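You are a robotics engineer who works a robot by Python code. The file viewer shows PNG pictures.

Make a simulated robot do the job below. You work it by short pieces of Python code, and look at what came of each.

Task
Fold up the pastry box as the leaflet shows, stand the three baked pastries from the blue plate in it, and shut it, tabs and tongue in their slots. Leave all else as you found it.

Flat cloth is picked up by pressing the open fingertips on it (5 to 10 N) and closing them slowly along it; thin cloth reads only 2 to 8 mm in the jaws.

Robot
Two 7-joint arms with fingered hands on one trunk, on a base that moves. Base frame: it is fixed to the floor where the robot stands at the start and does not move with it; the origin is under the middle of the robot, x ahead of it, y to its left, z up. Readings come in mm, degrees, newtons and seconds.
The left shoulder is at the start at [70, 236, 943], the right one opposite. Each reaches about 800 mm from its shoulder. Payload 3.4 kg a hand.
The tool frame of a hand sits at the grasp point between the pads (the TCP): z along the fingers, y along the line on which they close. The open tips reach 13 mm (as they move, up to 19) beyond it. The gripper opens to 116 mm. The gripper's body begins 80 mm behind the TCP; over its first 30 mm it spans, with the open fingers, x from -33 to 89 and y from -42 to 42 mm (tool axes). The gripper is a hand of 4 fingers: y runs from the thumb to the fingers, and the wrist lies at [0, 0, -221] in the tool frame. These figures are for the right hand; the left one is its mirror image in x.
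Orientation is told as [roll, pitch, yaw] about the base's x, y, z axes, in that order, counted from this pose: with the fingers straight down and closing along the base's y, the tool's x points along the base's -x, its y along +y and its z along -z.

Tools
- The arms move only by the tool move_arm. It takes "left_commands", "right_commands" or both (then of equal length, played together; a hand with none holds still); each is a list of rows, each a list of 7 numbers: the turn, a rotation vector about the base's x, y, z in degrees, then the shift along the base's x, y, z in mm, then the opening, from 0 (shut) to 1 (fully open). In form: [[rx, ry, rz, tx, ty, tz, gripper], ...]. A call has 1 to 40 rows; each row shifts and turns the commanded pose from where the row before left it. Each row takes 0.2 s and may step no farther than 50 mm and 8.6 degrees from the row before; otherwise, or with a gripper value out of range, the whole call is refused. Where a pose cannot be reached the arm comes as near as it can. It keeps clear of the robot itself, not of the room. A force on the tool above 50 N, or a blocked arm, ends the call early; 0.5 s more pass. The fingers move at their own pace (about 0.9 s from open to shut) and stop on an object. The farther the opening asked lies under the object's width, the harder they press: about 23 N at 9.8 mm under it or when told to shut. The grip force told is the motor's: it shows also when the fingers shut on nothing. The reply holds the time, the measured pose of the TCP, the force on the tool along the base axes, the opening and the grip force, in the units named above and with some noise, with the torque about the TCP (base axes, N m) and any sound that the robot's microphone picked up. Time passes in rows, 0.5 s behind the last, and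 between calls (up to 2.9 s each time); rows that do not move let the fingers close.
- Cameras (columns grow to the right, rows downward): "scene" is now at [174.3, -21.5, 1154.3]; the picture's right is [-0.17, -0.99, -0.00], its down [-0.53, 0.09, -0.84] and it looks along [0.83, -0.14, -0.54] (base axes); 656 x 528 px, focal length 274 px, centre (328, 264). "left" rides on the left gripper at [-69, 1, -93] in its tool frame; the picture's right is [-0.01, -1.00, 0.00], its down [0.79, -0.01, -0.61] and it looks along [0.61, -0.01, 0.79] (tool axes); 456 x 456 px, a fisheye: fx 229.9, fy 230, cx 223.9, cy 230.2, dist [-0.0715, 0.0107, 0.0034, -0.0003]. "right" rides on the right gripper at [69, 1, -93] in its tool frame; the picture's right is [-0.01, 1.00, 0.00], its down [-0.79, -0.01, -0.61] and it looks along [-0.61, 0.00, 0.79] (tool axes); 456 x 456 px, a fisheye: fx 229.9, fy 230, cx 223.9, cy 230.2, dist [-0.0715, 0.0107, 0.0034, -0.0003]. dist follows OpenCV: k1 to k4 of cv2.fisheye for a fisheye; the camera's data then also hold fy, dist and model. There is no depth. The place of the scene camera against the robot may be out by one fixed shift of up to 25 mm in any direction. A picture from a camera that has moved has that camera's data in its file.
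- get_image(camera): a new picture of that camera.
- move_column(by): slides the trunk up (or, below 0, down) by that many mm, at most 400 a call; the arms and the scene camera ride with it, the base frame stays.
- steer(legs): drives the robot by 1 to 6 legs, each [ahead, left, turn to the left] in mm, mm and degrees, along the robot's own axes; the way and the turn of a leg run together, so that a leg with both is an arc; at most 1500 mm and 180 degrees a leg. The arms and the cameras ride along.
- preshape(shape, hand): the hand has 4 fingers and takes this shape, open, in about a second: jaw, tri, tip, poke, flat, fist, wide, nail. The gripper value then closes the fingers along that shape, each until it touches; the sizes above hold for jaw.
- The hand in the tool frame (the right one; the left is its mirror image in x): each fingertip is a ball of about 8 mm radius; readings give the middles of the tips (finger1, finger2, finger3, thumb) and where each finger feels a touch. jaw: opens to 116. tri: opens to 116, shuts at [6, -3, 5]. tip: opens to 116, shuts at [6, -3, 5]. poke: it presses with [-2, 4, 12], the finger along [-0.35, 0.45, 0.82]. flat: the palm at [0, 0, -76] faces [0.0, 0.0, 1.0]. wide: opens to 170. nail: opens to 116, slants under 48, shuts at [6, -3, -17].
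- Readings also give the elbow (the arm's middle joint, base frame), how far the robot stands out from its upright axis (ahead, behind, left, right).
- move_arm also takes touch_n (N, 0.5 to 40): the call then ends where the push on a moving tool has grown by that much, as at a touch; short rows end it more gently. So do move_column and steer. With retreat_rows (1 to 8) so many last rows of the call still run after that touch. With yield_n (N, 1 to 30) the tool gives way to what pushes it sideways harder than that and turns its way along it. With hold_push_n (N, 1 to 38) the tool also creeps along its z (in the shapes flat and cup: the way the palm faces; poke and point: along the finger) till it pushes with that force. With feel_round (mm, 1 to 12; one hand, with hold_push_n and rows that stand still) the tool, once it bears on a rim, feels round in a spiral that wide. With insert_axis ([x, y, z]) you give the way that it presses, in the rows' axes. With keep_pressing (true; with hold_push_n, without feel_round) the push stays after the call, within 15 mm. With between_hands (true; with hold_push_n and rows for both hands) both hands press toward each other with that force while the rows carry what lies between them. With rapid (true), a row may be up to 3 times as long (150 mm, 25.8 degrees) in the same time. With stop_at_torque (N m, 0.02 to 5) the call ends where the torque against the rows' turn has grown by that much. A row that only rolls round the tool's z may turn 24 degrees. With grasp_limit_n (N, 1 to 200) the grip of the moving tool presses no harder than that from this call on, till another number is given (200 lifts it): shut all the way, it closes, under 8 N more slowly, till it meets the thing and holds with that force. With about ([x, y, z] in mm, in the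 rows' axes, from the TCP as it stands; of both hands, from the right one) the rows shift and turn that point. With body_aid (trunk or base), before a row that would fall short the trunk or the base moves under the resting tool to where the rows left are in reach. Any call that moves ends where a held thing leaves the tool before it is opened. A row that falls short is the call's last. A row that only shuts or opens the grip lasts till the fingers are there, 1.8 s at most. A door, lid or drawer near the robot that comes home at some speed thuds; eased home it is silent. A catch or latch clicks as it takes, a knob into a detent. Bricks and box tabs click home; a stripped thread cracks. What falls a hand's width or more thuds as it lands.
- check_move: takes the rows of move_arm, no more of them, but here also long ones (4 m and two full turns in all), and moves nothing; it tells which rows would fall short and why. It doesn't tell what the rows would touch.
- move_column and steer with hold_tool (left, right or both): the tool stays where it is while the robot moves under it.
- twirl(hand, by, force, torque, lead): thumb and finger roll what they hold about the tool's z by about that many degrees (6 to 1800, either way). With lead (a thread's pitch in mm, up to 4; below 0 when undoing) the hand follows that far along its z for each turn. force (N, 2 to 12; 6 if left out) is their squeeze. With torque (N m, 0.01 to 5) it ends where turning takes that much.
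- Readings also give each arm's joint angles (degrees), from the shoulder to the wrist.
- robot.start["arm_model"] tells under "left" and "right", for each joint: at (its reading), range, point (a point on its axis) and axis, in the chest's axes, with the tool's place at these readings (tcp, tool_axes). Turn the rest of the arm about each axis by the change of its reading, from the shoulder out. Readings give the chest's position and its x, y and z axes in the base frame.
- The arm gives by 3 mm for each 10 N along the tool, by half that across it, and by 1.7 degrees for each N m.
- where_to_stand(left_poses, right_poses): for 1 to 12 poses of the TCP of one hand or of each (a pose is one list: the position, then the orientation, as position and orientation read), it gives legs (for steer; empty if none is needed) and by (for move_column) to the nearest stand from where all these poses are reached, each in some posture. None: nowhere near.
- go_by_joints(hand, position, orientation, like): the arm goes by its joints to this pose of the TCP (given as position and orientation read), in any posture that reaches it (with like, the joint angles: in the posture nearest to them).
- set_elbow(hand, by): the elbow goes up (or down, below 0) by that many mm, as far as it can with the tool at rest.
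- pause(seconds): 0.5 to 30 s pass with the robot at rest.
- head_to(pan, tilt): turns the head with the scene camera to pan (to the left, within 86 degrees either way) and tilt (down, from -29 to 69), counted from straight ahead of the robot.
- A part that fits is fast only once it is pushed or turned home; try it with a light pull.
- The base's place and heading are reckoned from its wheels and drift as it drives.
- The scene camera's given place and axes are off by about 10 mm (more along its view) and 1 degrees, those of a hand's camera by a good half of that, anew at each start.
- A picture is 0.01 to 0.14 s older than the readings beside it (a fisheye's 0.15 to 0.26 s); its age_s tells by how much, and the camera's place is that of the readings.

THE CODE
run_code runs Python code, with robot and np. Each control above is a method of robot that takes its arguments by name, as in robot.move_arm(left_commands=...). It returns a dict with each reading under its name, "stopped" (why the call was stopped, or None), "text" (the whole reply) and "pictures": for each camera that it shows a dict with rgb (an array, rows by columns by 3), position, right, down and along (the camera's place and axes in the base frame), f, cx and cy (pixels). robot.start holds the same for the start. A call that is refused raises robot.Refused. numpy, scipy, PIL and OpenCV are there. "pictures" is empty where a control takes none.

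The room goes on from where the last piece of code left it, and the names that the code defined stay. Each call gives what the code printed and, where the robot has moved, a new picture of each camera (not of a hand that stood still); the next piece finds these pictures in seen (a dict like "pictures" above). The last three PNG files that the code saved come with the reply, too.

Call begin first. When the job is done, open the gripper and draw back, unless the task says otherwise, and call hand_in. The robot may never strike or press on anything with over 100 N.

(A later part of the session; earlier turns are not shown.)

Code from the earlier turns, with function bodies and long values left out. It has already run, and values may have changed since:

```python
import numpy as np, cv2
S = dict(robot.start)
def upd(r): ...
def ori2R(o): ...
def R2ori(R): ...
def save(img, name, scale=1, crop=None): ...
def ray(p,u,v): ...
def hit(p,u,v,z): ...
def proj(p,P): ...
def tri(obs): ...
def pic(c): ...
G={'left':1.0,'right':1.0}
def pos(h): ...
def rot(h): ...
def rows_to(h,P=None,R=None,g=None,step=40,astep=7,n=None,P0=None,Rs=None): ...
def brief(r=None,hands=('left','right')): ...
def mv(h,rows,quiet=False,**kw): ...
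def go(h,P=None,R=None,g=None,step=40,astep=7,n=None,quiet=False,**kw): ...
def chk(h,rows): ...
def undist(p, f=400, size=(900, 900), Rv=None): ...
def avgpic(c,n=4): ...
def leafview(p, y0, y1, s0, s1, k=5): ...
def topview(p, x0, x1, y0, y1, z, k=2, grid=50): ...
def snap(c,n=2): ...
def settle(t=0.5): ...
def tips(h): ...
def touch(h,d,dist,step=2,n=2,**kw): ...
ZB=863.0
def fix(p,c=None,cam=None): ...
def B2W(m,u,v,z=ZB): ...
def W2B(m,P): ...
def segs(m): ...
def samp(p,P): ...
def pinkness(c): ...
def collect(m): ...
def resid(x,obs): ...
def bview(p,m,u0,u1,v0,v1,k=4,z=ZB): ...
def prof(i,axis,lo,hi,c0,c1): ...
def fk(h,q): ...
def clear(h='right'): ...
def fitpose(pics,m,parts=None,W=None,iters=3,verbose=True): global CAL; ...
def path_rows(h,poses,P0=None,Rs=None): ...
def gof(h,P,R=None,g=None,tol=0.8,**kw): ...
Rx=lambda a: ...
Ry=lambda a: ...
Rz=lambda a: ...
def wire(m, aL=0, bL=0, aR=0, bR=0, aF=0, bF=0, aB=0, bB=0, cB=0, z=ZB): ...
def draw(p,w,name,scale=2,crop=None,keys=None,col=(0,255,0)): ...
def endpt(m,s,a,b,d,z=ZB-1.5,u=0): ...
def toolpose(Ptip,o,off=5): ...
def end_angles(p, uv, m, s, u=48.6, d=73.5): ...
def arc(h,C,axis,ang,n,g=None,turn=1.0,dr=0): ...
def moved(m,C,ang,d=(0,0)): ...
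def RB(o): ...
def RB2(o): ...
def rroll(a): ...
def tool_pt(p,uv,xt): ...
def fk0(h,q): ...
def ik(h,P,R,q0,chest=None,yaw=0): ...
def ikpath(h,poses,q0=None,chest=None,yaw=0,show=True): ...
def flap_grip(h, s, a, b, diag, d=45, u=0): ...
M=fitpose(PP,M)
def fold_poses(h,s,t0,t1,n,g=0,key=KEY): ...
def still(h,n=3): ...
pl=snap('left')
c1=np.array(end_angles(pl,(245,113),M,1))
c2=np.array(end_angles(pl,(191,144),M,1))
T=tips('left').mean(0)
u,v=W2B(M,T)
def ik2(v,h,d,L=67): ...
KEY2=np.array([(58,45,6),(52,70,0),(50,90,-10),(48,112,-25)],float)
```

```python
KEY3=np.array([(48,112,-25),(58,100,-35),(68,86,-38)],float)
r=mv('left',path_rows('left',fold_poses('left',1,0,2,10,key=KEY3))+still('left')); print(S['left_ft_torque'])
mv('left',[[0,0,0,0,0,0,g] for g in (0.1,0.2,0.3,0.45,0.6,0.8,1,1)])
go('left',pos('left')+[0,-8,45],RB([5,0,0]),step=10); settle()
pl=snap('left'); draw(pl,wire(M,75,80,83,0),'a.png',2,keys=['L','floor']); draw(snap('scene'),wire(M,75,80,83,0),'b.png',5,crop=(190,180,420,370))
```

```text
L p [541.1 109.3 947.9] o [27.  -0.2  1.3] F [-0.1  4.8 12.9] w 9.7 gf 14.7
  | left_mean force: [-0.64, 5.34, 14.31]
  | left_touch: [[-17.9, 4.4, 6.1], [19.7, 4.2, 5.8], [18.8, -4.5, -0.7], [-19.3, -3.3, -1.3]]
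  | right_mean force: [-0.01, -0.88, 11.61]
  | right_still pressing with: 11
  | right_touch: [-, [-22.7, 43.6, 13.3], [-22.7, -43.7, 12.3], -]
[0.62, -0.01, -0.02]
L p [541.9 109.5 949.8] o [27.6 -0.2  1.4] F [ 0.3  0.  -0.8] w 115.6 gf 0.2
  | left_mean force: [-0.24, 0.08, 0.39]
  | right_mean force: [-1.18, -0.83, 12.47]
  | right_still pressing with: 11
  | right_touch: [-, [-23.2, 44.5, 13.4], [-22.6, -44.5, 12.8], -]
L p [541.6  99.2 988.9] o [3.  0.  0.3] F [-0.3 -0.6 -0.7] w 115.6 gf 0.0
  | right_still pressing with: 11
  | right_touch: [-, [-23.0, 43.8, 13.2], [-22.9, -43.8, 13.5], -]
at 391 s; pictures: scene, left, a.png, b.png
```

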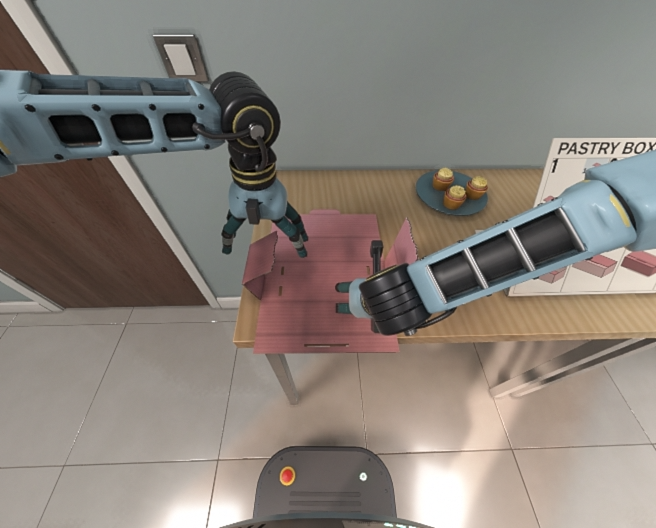

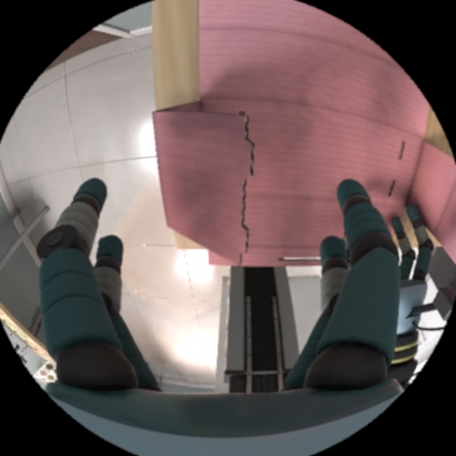

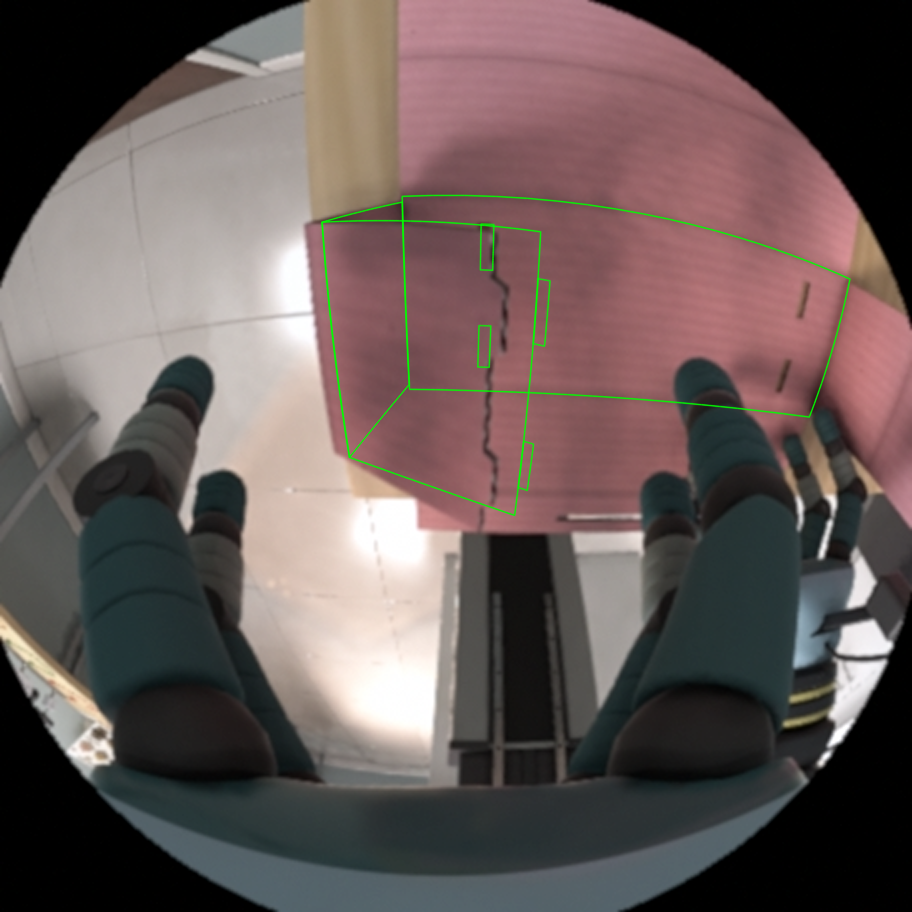

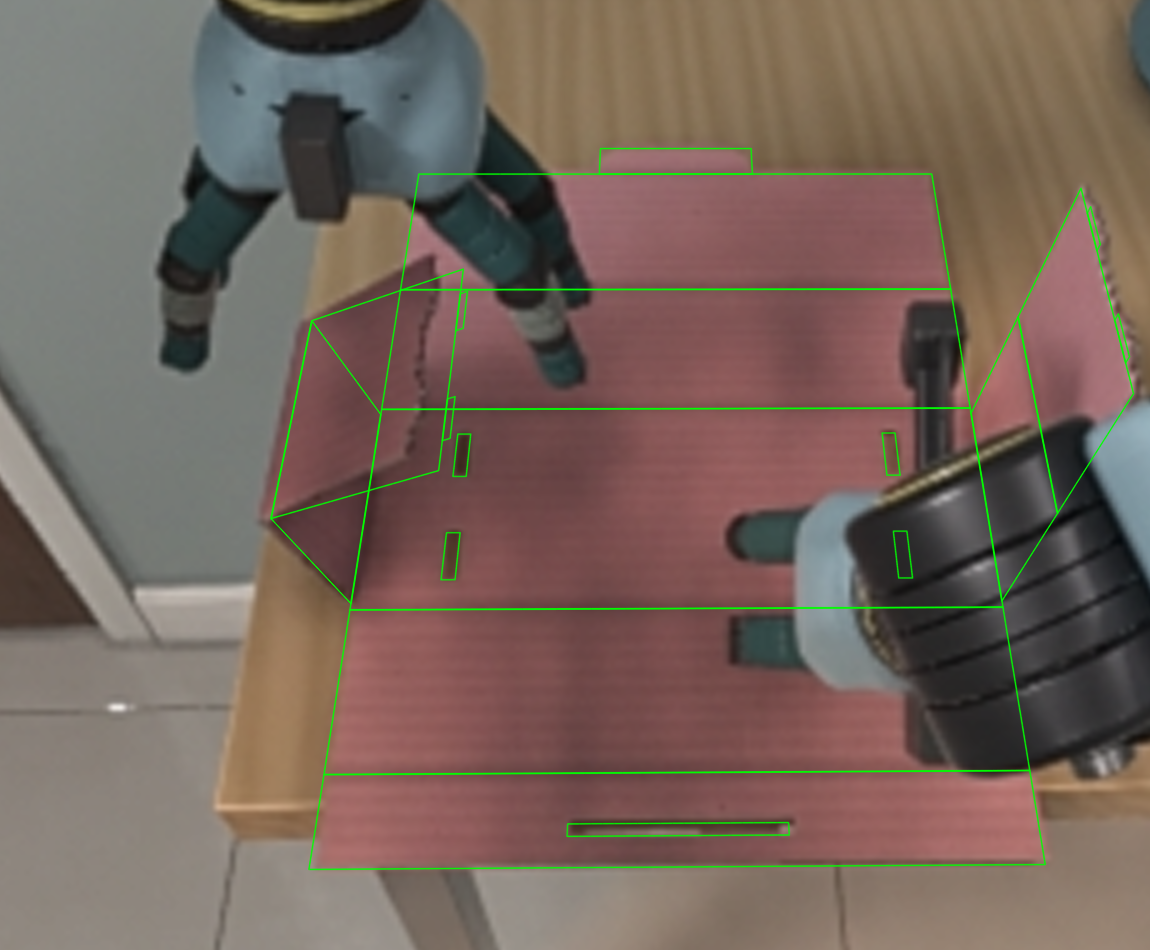

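```python
c1=np.array(end_angles(pl,(153,112),M,1)); c2=np.array(end_angles(pl,(246,114),M,1)); print(c1,c2,np.degrees(np.arctan2(c1[1],c1[0])),np.degrees(np.arctan2(*(c2-c1)[::-1])),np.hypot(*c1),np.hypot(*(c2-c1)))
def straddle(h,s,a,b,sw,sf,slack=0):
    a_=np.radians(a); f=a_+np.radians(b); r=9.5+slack
    o=sw*np.array([np.cos(a_),np.sin(a_)])+r*np.array([np.sin(a_),-np.cos(a_)])
    i=67*np.array([np.cos(a_),np.sin(a_)])+sf*np.array([np.cos(f),np.sin(f)])+r*np.array([np.sin(f),-np.cos(f)])
    d=o-i; D=np.hypot(*d); ang=np.degrees(np.arctan2(d[1],d[0])); m=(o+i)/2
    R=RB([s*ang,0,0]) if h=='left' else RB2([s*ang,0,0])
    P=B2W(M,0,s*(134+m[0]),ZB-1.5); P[2]+=m[1]
    return P-5*R[:,2],R,(D-16)/116
KS=np.array([(72,72,55,50),(84,85,55,48),(93,105,52,46),(96,125,50,45),(96,138,48,44)],float)
def st_poses(h,s,key,t0,t1,n):
    return [straddle(h,s,*[np.interp(t,np.arange(len(key)),key[:,k]) for k in range(4)]) for t in np.linspace(t0,t1,n+1)[1:]]
for k in KS:
    P,R,g=straddle('left',1,*k); print(k,P,R2ori(R),round(g*116,1))
P,R,g=straddle('left',1,*KS[0],slack=8)
go('left',P-R[:,2]*30,R,g=g+0.1,step=12,quiet=True); gof('left',P,R,g=g,step=10)
M_=fitpose([snap('left')],M)
draw(snap('left'),wire(M,72,72,83,0),'a.png',2,keys=['L','floor'])
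```

```text
[21.5 68.1] [-37.1  96.2] 72.4583212086528 154.41106957036004 71.46078204159518 65.04894075808404
[72. 72. 55. 50.] [541.4 135.4 939.7] [-52.    0.    0.9] 49.3
[84. 85. 55. 48.] [541.7 116.5 935.2] [-30.4  -0.    0.9] 46.0
[ 93. 105.  52.  46.] [541.9 104.6 923.5] [-9.3  0.   0.9] 41.7
[ 96. 125.  50.  45.] [541.9 103.4 914. ] [7.1 0.  0.9] 35.8
[ 96. 138.  48.  44.] [541.9 106.2 909. ] [15.1  0.   0.9] 30.6
L p [541.1 141.8 940.8] o [-54.7  -0.2   0.9] F [0.7 0.1 0.8] w 57.6 gf 0.1
  | right_still pressing with: 11
  | right_touch: [-, [-23.7, 43.9, 13.0], [-22.9, -43.7, 13.2], -]
pose [543.1 -11.1   0.7] n 38 med 0.34
at 396 s; pictures: scene, left, a.png
```

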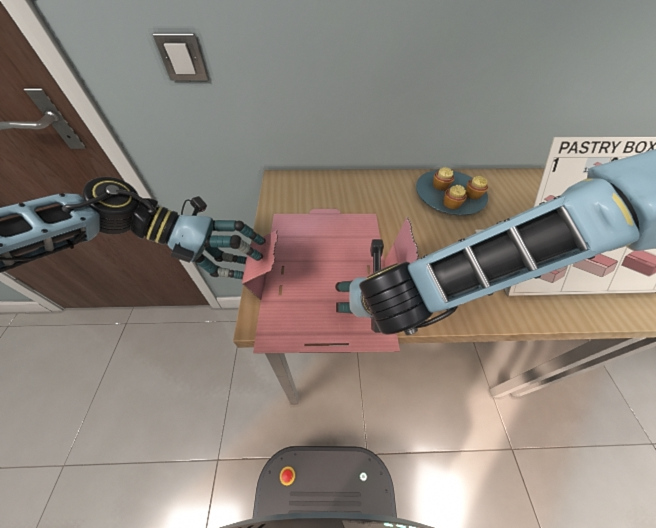

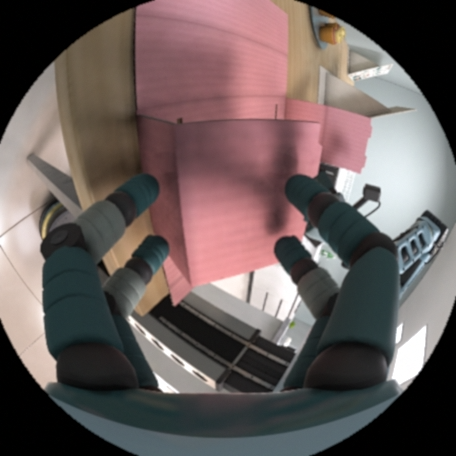

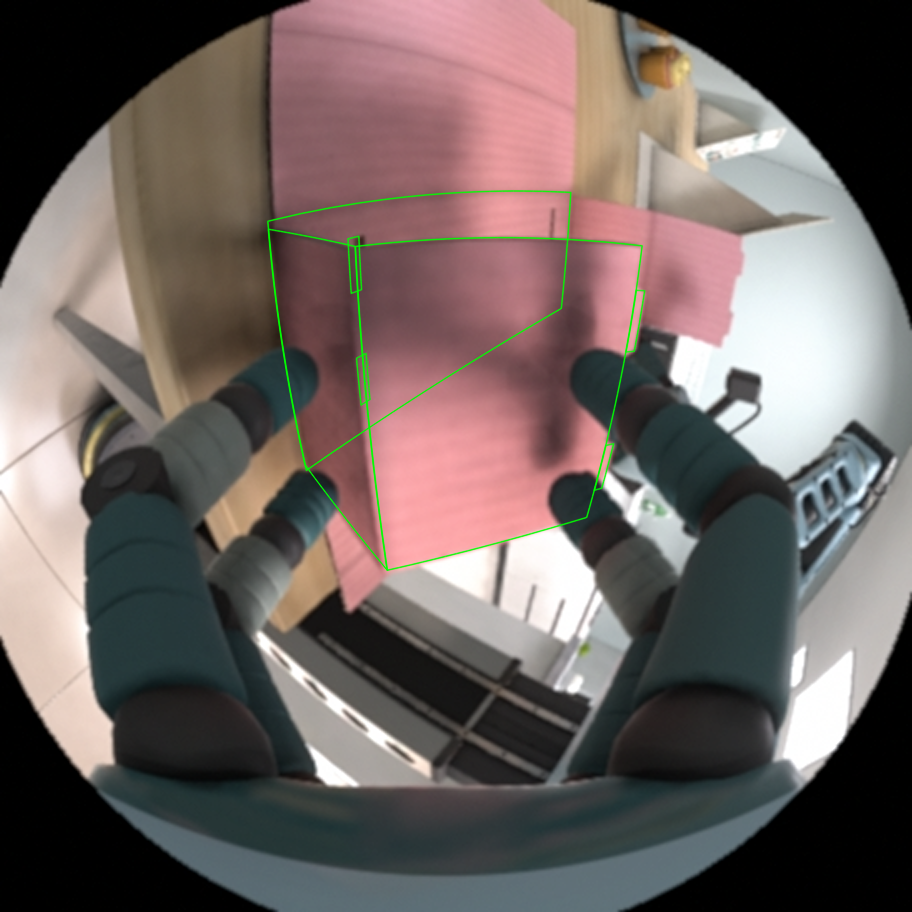

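```python
M[:3]=[543.4,-10.0,0.8]
P,R,g=straddle('left',1,*KS[0]); go('left',P,R,g=g,n=3,quiet=True)
for t0,t1 in [(0,2),(2,4)]:
    r=mv('left',path_rows('left',st_poses('left',1,KS,t0,t1,12))+[[0,0,0,0,0,0,straddle('left',1,*KS[t1])[2]]]*3); print(S['left_ft_torque'])
pl=snap('left'); draw(pl,wire(M,96,138,83,0),'a.png',2,keys=['L','floor']); draw(snap('scene'),None,'b.png',5,crop=(190,180,420,370))
```

```text
L p [542.3 103.8 925. ] o [-9.6  0.3  0.8] F [ 0.5 -0.2  0.7] w 40.7 gf 0.6
  | left_mean force: [-0.07, 0.17, 0.97]
  | left_touch: [-, -, [18.5, -23.6, 10.3], [-19.1, -26.0, 10.2]]
  | right_mean force: [-0.73, -1.97, 11.61]
  | right_still pressing with: 11
  | right_touch: [-, [-22.4, 45.0, 12.9], [-22.9, -43.7, 13.5], -]
[-0.04, -0.02, 0.05]
L p [541.5 101.7 911.6] o [15.   0.2  1.1] F [-0.5 -2.   5.5] w 30.7 gf 1.2
  | left_mean force: [1.0, -1.87, 6.78]
  | left_touch: [-, -, [18.9, -18.1, 10.0], [-19.7, -18.5, 9.9]]
  | right_mean force: [-0.65, 0.74, 11.97]
  | right_still pressing with: 11
  | right_touch: [-, [-22.7, 42.7, 12.9], [-22.8, -44.5, 12.4], -]
[-0.15, 0.06, 0.05]
at 405 s; pictures: scene, left, a.png, b.png
```

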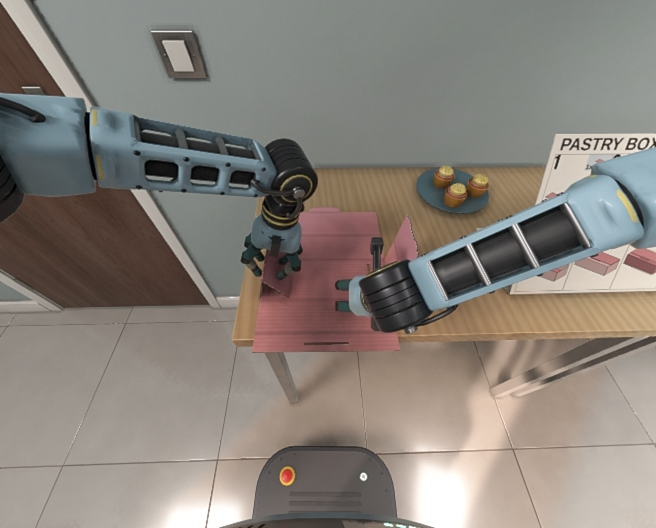

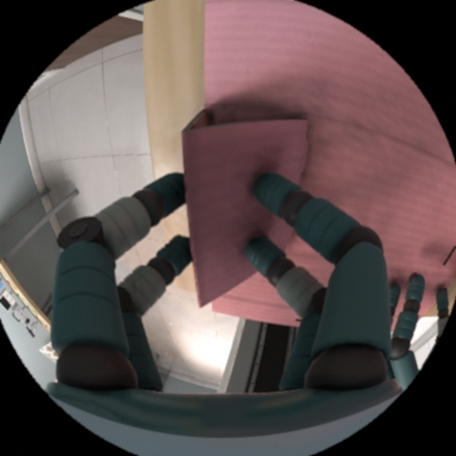

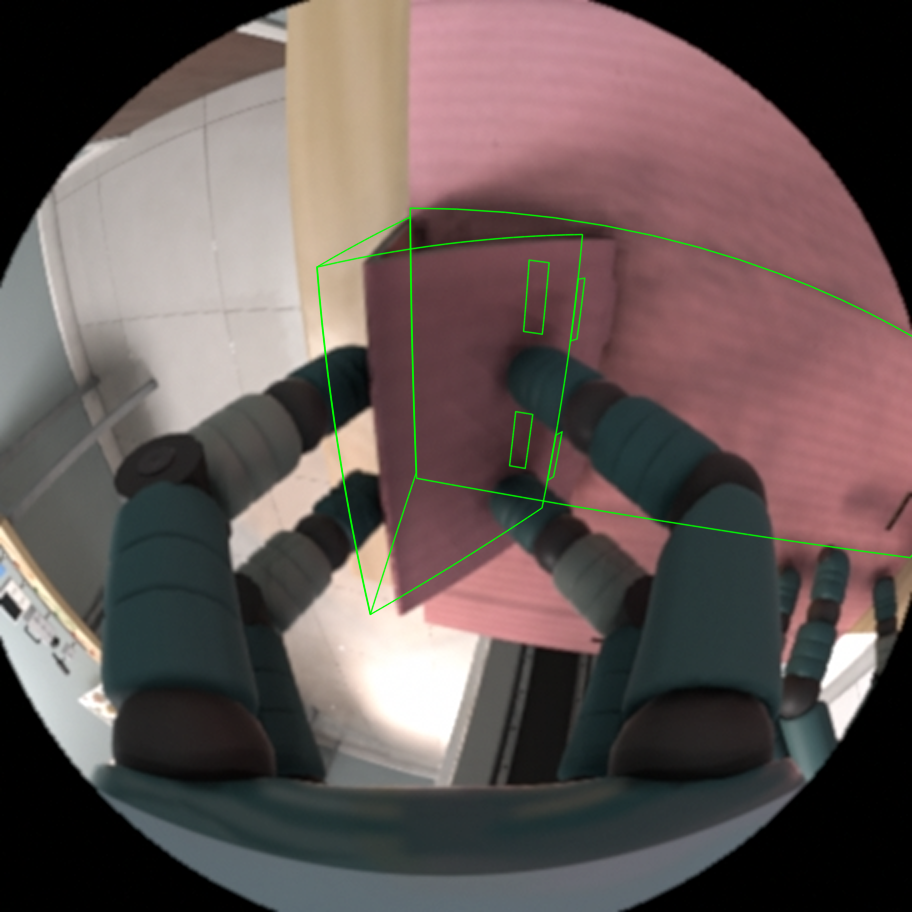

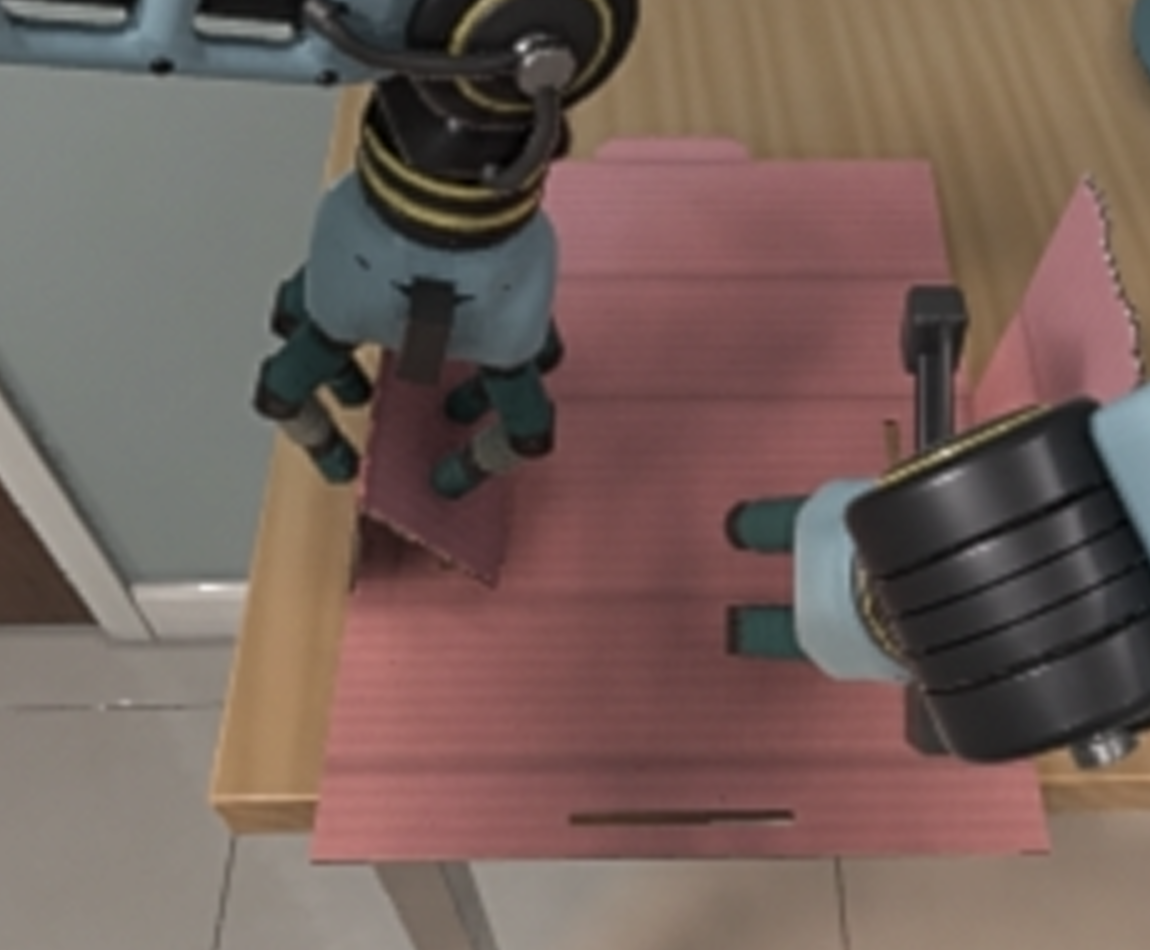

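```python
KT=np.array([(102,133,52,37),(96,140.5,51,37),(92,145.5,50,37),(89.5,150.5,50,37)],float)
for k in KT:
    P,R,g=straddle('left',1,*k); print(k,P,R2ori(R),round(g*116,1))
P,R,g=straddle('left',1,*KT[0]); 
for t0,t1 in [(0,1),(1,2)]:
    r=mv('left',path_rows('left',st_poses('left',1,KT,t0,t1,5))+[[0,0,0,0,0,0,straddle('left',1,*KT[t1])[2]]]*3); print(S['left_ft_torque'])
pl=snap('left'); draw(pl,wire(M,92,145.5,83,0),'a.png',2,keys=['L','floor']); draw(snap('scene'),None,'b.png',10,crop=(230,240,330,320))
```

```text
[102. 133.  52.  37.] [541.9 100.4 913.1] [16.4  0.   0.8] 27.2
[ 96.  140.5  51.   37. ] [541.8 107.1 912.7] [15.2  0.   0.8] 24.9
[ 92.  145.5  50.   37. ] [541.7 111.5 911.9] [14.   0.   0.8] 23.1
[ 89.5 150.5  50.   37. ] [541.7 114.5 911.1] [15.8  0.   0.8] 21.5
L p [540.1 109.1 910.7] o [15.3  0.2  0.9] F [-0.5  0.6  3. ] w 27.3 gf 6.0
  | left_mean force: [-0.32, -0.04, 3.57]
  | left_touch: [[-19.3, 11.9, 3.1], [18.9, 12.2, 3.9], [19.2, -17.3, 8.6], [-18.4, -16.0, 9.5]]
  | right_mean force: [-0.38, 0.79, 11.71]
  | right_still pressing with: 11
  | right_touch: [-, [-23.3, 43.3, 13.4], [-22.9, -43.4, 12.9], -]
[-0.1, -0.01, 0.01]
L p [542.4 112.3 911.4] o [13.8 -0.7  0.7] F [0.1 0.6 3.4] w 25.7 gf 5.4
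  | left_mean force: [-0.24, 0.25, 3.18]
  | left_touch: [[-18.6, 10.8, 1.4], [18.8, 11.0, 1.3], [18.8, -15.0, 7.8], [-19.4, -14.8, 7.3]]
  | right_mean force: [-0.14, 0.32, 12.29]
  | right_still pressing with: 11
  | right_touch: [-, [-22.8, 43.9, 12.7], [-23.0, -44.1, 13.2], -]
[-0.1, 0.03, 0.02]
at 409 s; pictures: scene, left, a.png, b.png
```

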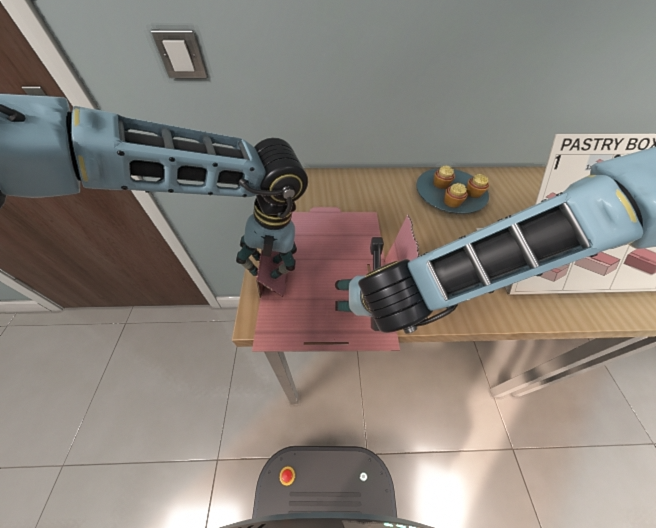

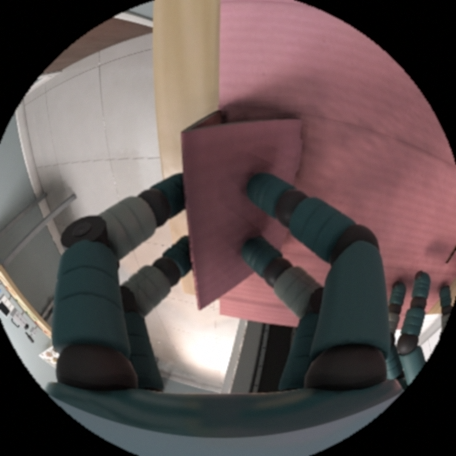

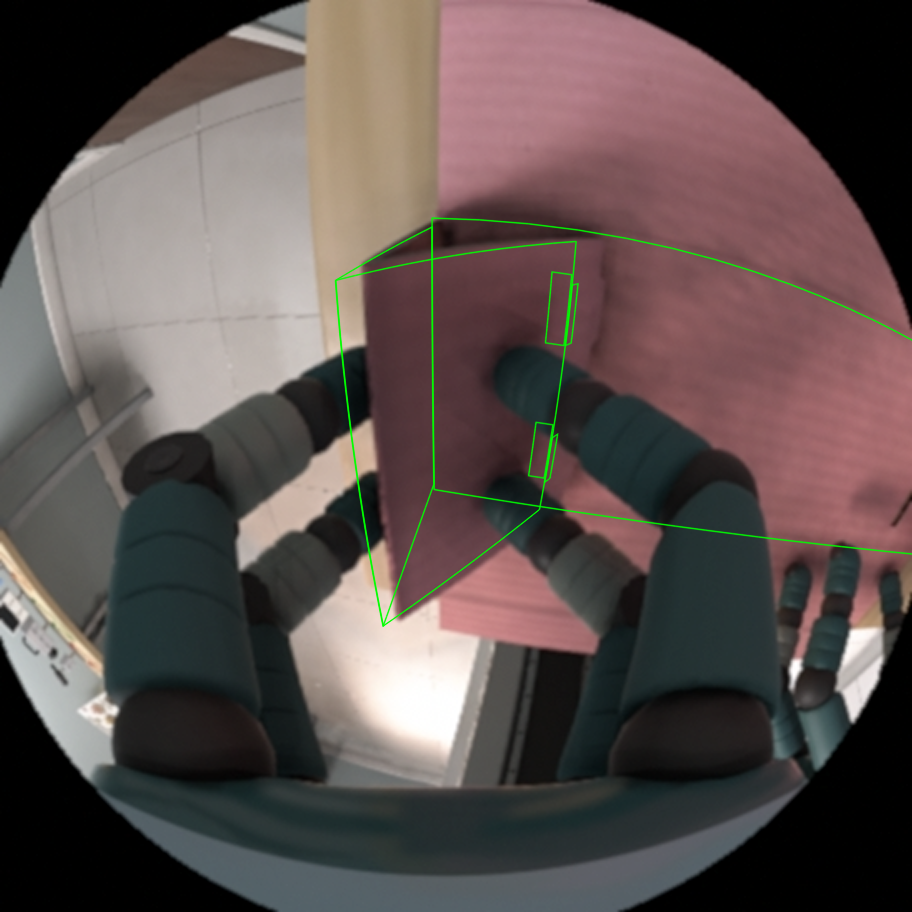

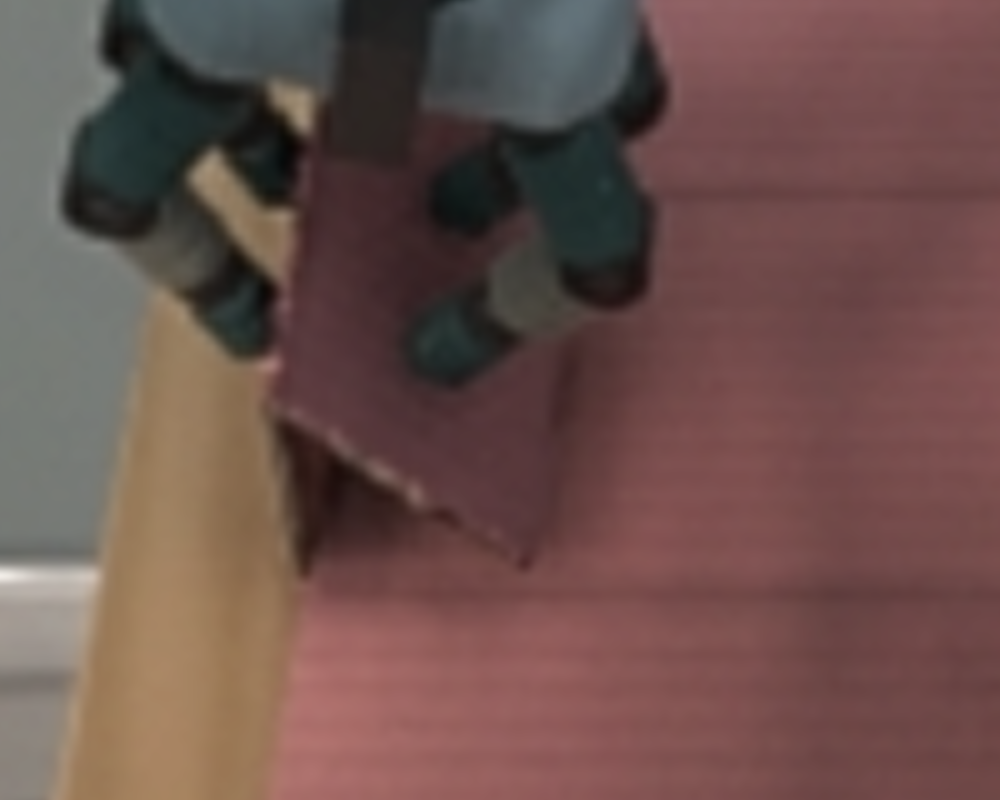

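```python
g=G['left']
for i in range(4):
    g-=0.6/116
    r=mv('left',[[0,0,0,0,1,0,g]]*2+[[0,0,0,0,0,0,g]]*3)
    if 'sound' in r['text'] or 'click' in r['text']: break
pl=snap('left'); draw(pl,wire(M,90,150,83,0),'a.png',2,keys=['L','floor']); draw(snap('scene'),None,'b.png',10,crop=(230,240,330,320))
```

```text
L p [542.6 113.5 912.1] o [13.8 -0.6  0.8] F [-2.4 -0.8  2.5] w 26.6 gf 8.8
  | left_mean force: [-1.82, 0.34, 2.92]
  | left_touch: [[-18.6, 11.6, 1.3], [19.9, 11.3, 1.8], [19.0, -14.8, 8.0], [-18.6, -13.9, 7.7]]
  | right_mean force: [-0.02, -0.11, 12.15]
  | right_still pressing with: 11
  | right_touch: [-, [-22.0, 44.9, 13.0], [-23.3, -43.7, 13.4], -]
L p [541.6 115.6 911.4] o [13.7 -0.6  0.7] F [ 0.1 -1.1  3. ] w 25.8 gf 9.0
  | left_mean force: [-0.1, 0.11, 2.49]
  | left_touch: [[-18.4, 10.0, 1.4], [19.5, 9.9, 1.5], [18.6, -16.8, 9.0], [-19.7, -14.8, 8.3]]
  | right_mean force: [-0.52, 0.14, 12.72]
  | right_still pressing with: 11
  | right_touch: [-, [-23.0, 44.1, 12.2], [-23.1, -44.7, 13.5], -]
L p [542.5 116.3 912.3] o [13.6 -0.5  0.7] F [-1.8 -1.   3. ] w 25.2 gf 9.3
  | left_mean force: [-1.18, 0.15, 2.83]
  | left_touch: [[-19.7, 9.3, 2.1], [18.4, 10.1, 1.5], [19.1, -15.8, 8.8], [-18.1, -14.0, 7.9]]
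  | right_mean force: [0.4, -0.31, 12.07]
  | right_still pressing with: 11
  | right_touch: [-, [-23.1, 44.3, 13.4], [-23.0, -43.7, 13.0], -]
L p [542.8 118.9 911.7] o [13.7 -0.6  0.7] F [-0.7 -1.1  3. ] w 23.5 gf 7.6
  | left_mean force: [-0.84, -1.19, 2.82]
  | left_touch: [[-18.7, 7.4, 1.6], [19.1, 8.0, 0.5], [18.9, -12.3, 7.2], [-19.3, -12.2, 7.9]]
  | right_mean force: [0.01, 0.4, 12.54]
  | right_still pressing with: 11
  | right_touch: [-, [-23.7, 44.1, 12.8], [-23.6, -44.0, 13.2], -]
  | heard: click, click
at 415 s; pictures: scene, left, a.png, b.png
```

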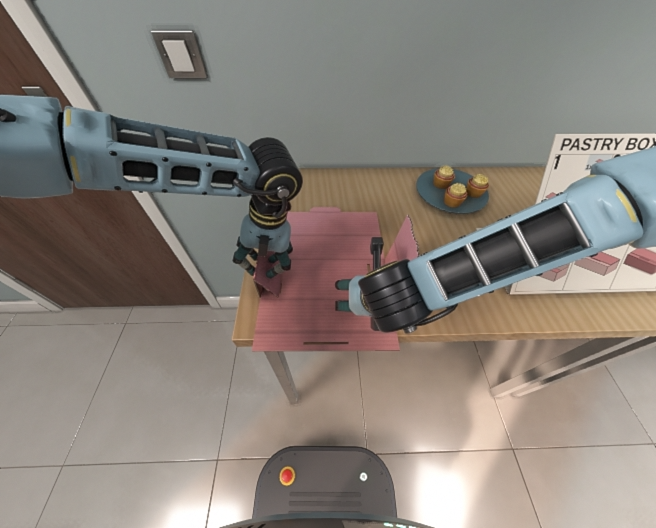

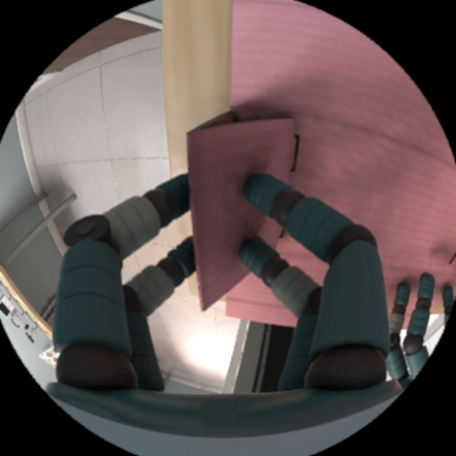

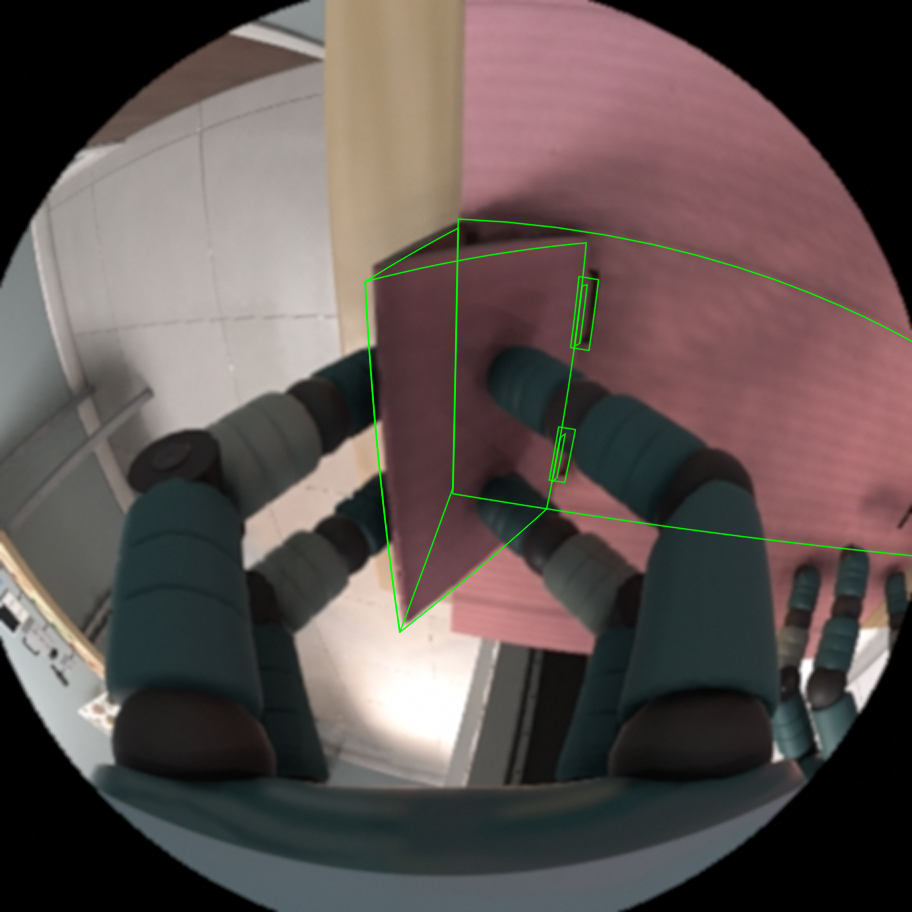

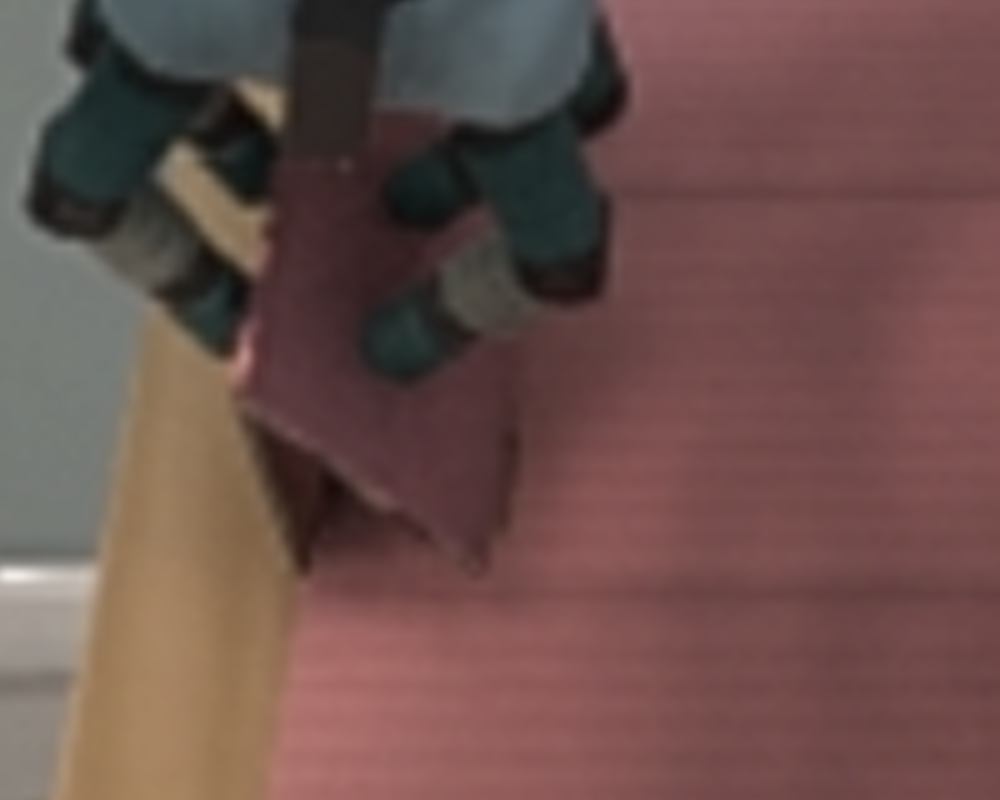

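```python
mv('left',[[0,0,0,0,0,0,g] for g in (0.24,0.28,0.35,0.45,0.55)]+[[0,0,0,0,0,0,0.55]]*2)
go('left',[545,110,985],RB([0,-10,0]),step=12); r=settle(1); brief(r,['left'])
pl=snap('left'); draw(pl,None,'a.png',2,keys=['L','floor']); draw(snap('scene'),None,'b.png',10,crop=(230,240,330,320))
```

```text
L p [542.4 119.3 910.8] o [13.8 -0.6  0.6] F [-0.6  0.  -0.1] w 62.7 gf 0.1
  | left_mean force: [-0.17, -0.55, 0.64]
  | right_mean force: [-0.19, 0.13, 12.34]
  | right_still pressing with: 11
  | right_touch: [-, [-22.7, 43.8, 12.8], [-22.9, -44.0, 12.8], -]
L p [544.7 111.3 984.3] o [ 0.3 -9.7  0.5] F [-0.6  0.7  0.3] w 62.3 gf 0.1
  | right_still pressing with: 11
  | right_touch: [-, [-23.2, 44.8, 13.1], [-23.2, -43.8, 13.5], -]
L p [544.5 111.2 984.2] o [ 0.3 -9.6  0.5] F [ 0.3 -0.2  0.1] w 62.3 gf 0.1
  | left_mean force: [0.16, 0.04, -0.01]
  | right_mean force: [-0.34, -0.4, 12.42]
  | right_still pressing with: 11
  | right_touch: [-, [-22.5, 44.1, 13.1], [-23.6, -44.0, 12.6], -]
at 421 s; pictures: scene, left, a.png, b.png
```

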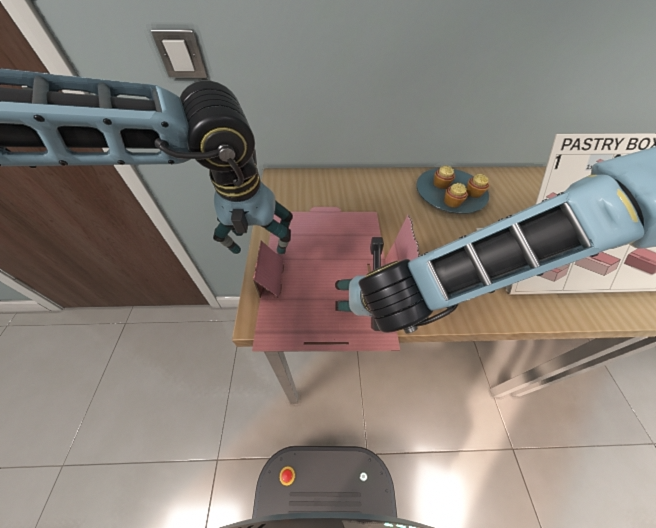

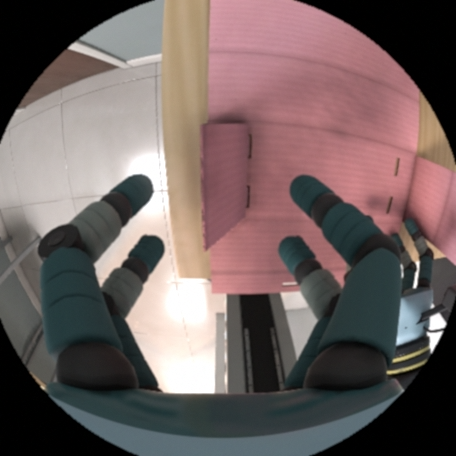

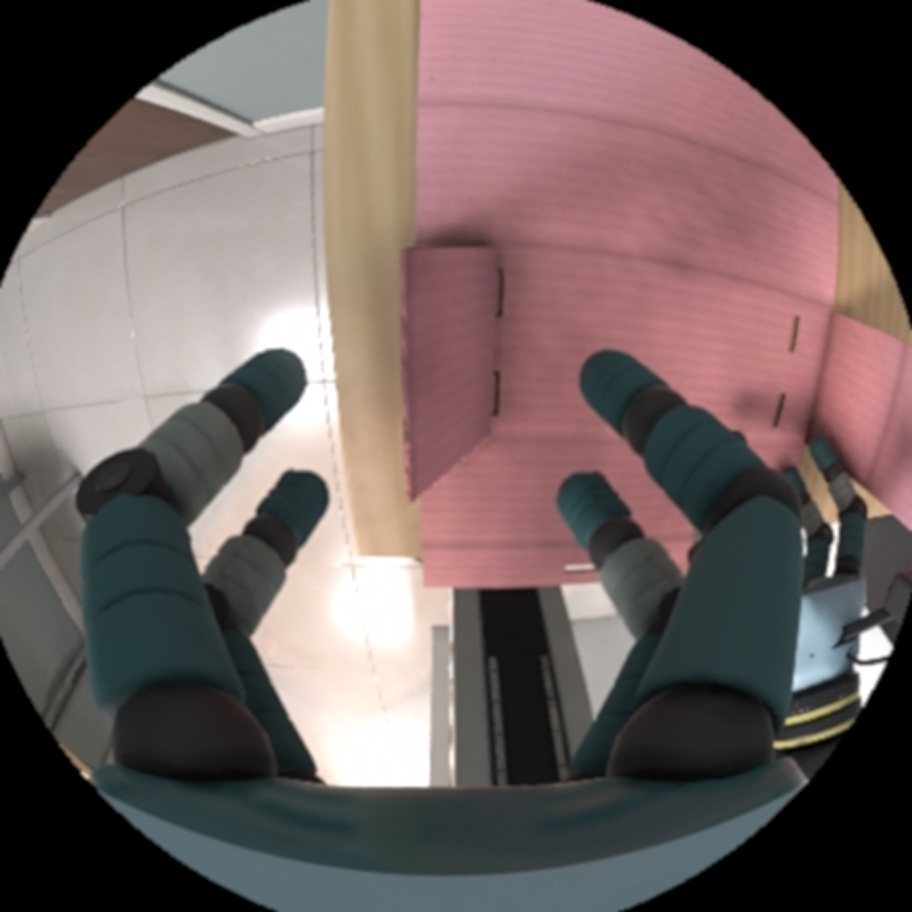

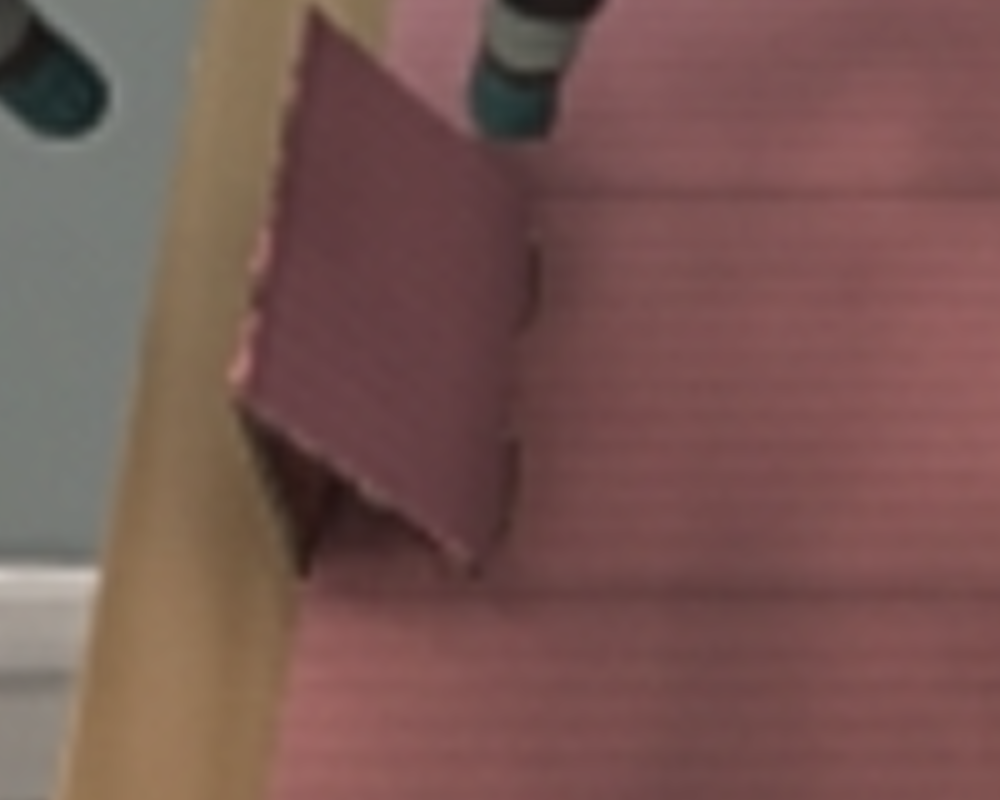

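```python
mv('right',[[0,0,0,-1,0,5,G['right']]]+[[0,0,0,-5,0,25,G['right']]]*6,quiet=True)
go('right',[543,-155,1045],RB2([7,0,0]),g=0.5,step=20); clear()
Ph=B2W(M,-60,80,ZB+36)
go('left',Ph+[-10,0,80],RB([0,-30,0]),g=0.55,step=15,quiet=True); settle()
PP=[snap('right'),snap('left')]
for p in PP: fitpose([p],M)
M=fitpose(PP,M)
Ph=B2W(M,-60,80,ZB+36)
gof('left',Ph,RB([0,-30,0]),step=15)
r=touch('left',[0,0,-1],26,step=1.0,n=2.5)
r=mv('left',[[0,0,0,0,0,0,G['left']]]*6,hold_push_n=11,keep_pressing=True); print(tips('left'))
settle(); pr=snap('right'); fitpose([pr],M); draw(pr,wire(M,88,150,83,0),'a.png',2)
```

```text
R p [ 542.7 -152.1 1045.2] o [  -7.4   -0.2 -179.1] F [ 0.1  0.3 -0.4] w 58.1 gf 0.1
right axis dist to leaflet (upper, fore, hand) [350. 260. 241.] elbow [336.0, -405.8, 1280.1] q [115.5, 40.4, -109.0, 97.7, -66.5, 80.0, -38.4]
pose [545.4  -7.9   0.6] n 27 med 0.13
pose [547.1  -8.8   1. ] n 59 med 0.29
pose [546.7  -8.5   0.9] n 85 med 0.19
L p [485.1  70.5 899.1] o [  0.  -30.1   0.8] F [ 0.   0.5 -0.2] w 62.3 gf 0.0
L p [486.3  70.3 886.5] o [  0.2 -30.1   0.7] F [ 0.6 -0.6  2. ] w 62.7 gf 0.0
  STOPPED: stopped in row 15 (left hand): the force on the tool changed by as much as was asked; the commanded pose now lies on the row's line, as far along as the tool got
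  | left_touch: [-, [23.2, 42.7, 12.8], [23.0, -42.7, 13.5], -]
  | stopped in row 15 (left hand): the force on the tool changed by as much as was asked; the commanded pose now lies on the row's line, as far along as the tool got
L p [487.2  71.  885.4] o [ -0.1 -29.8   0.8] F [-3.8  0.3 10.2] w 62.8 gf 0.0
  | left_mean force: [-2.2, -0.51, 7.97]
  | left_still pressing with: 11
  | left_touch: [[-13.2, 46.2, 7.4], [23.1, 44.0, 13.2], [22.1, -42.7, 12.6], -]
  | right_mean force: [0.06, -0.07, -0.08]
[[505.8 110.6 890. ]
 [472.1 110.8 872. ]
 [473.5  31.6 871.6]
 [506.1  32.3 891.8]]
pose [543.1   7.8  -2.7] n 27 med 0.22
at 438 s; pictures: scene, right, left, a.png
```

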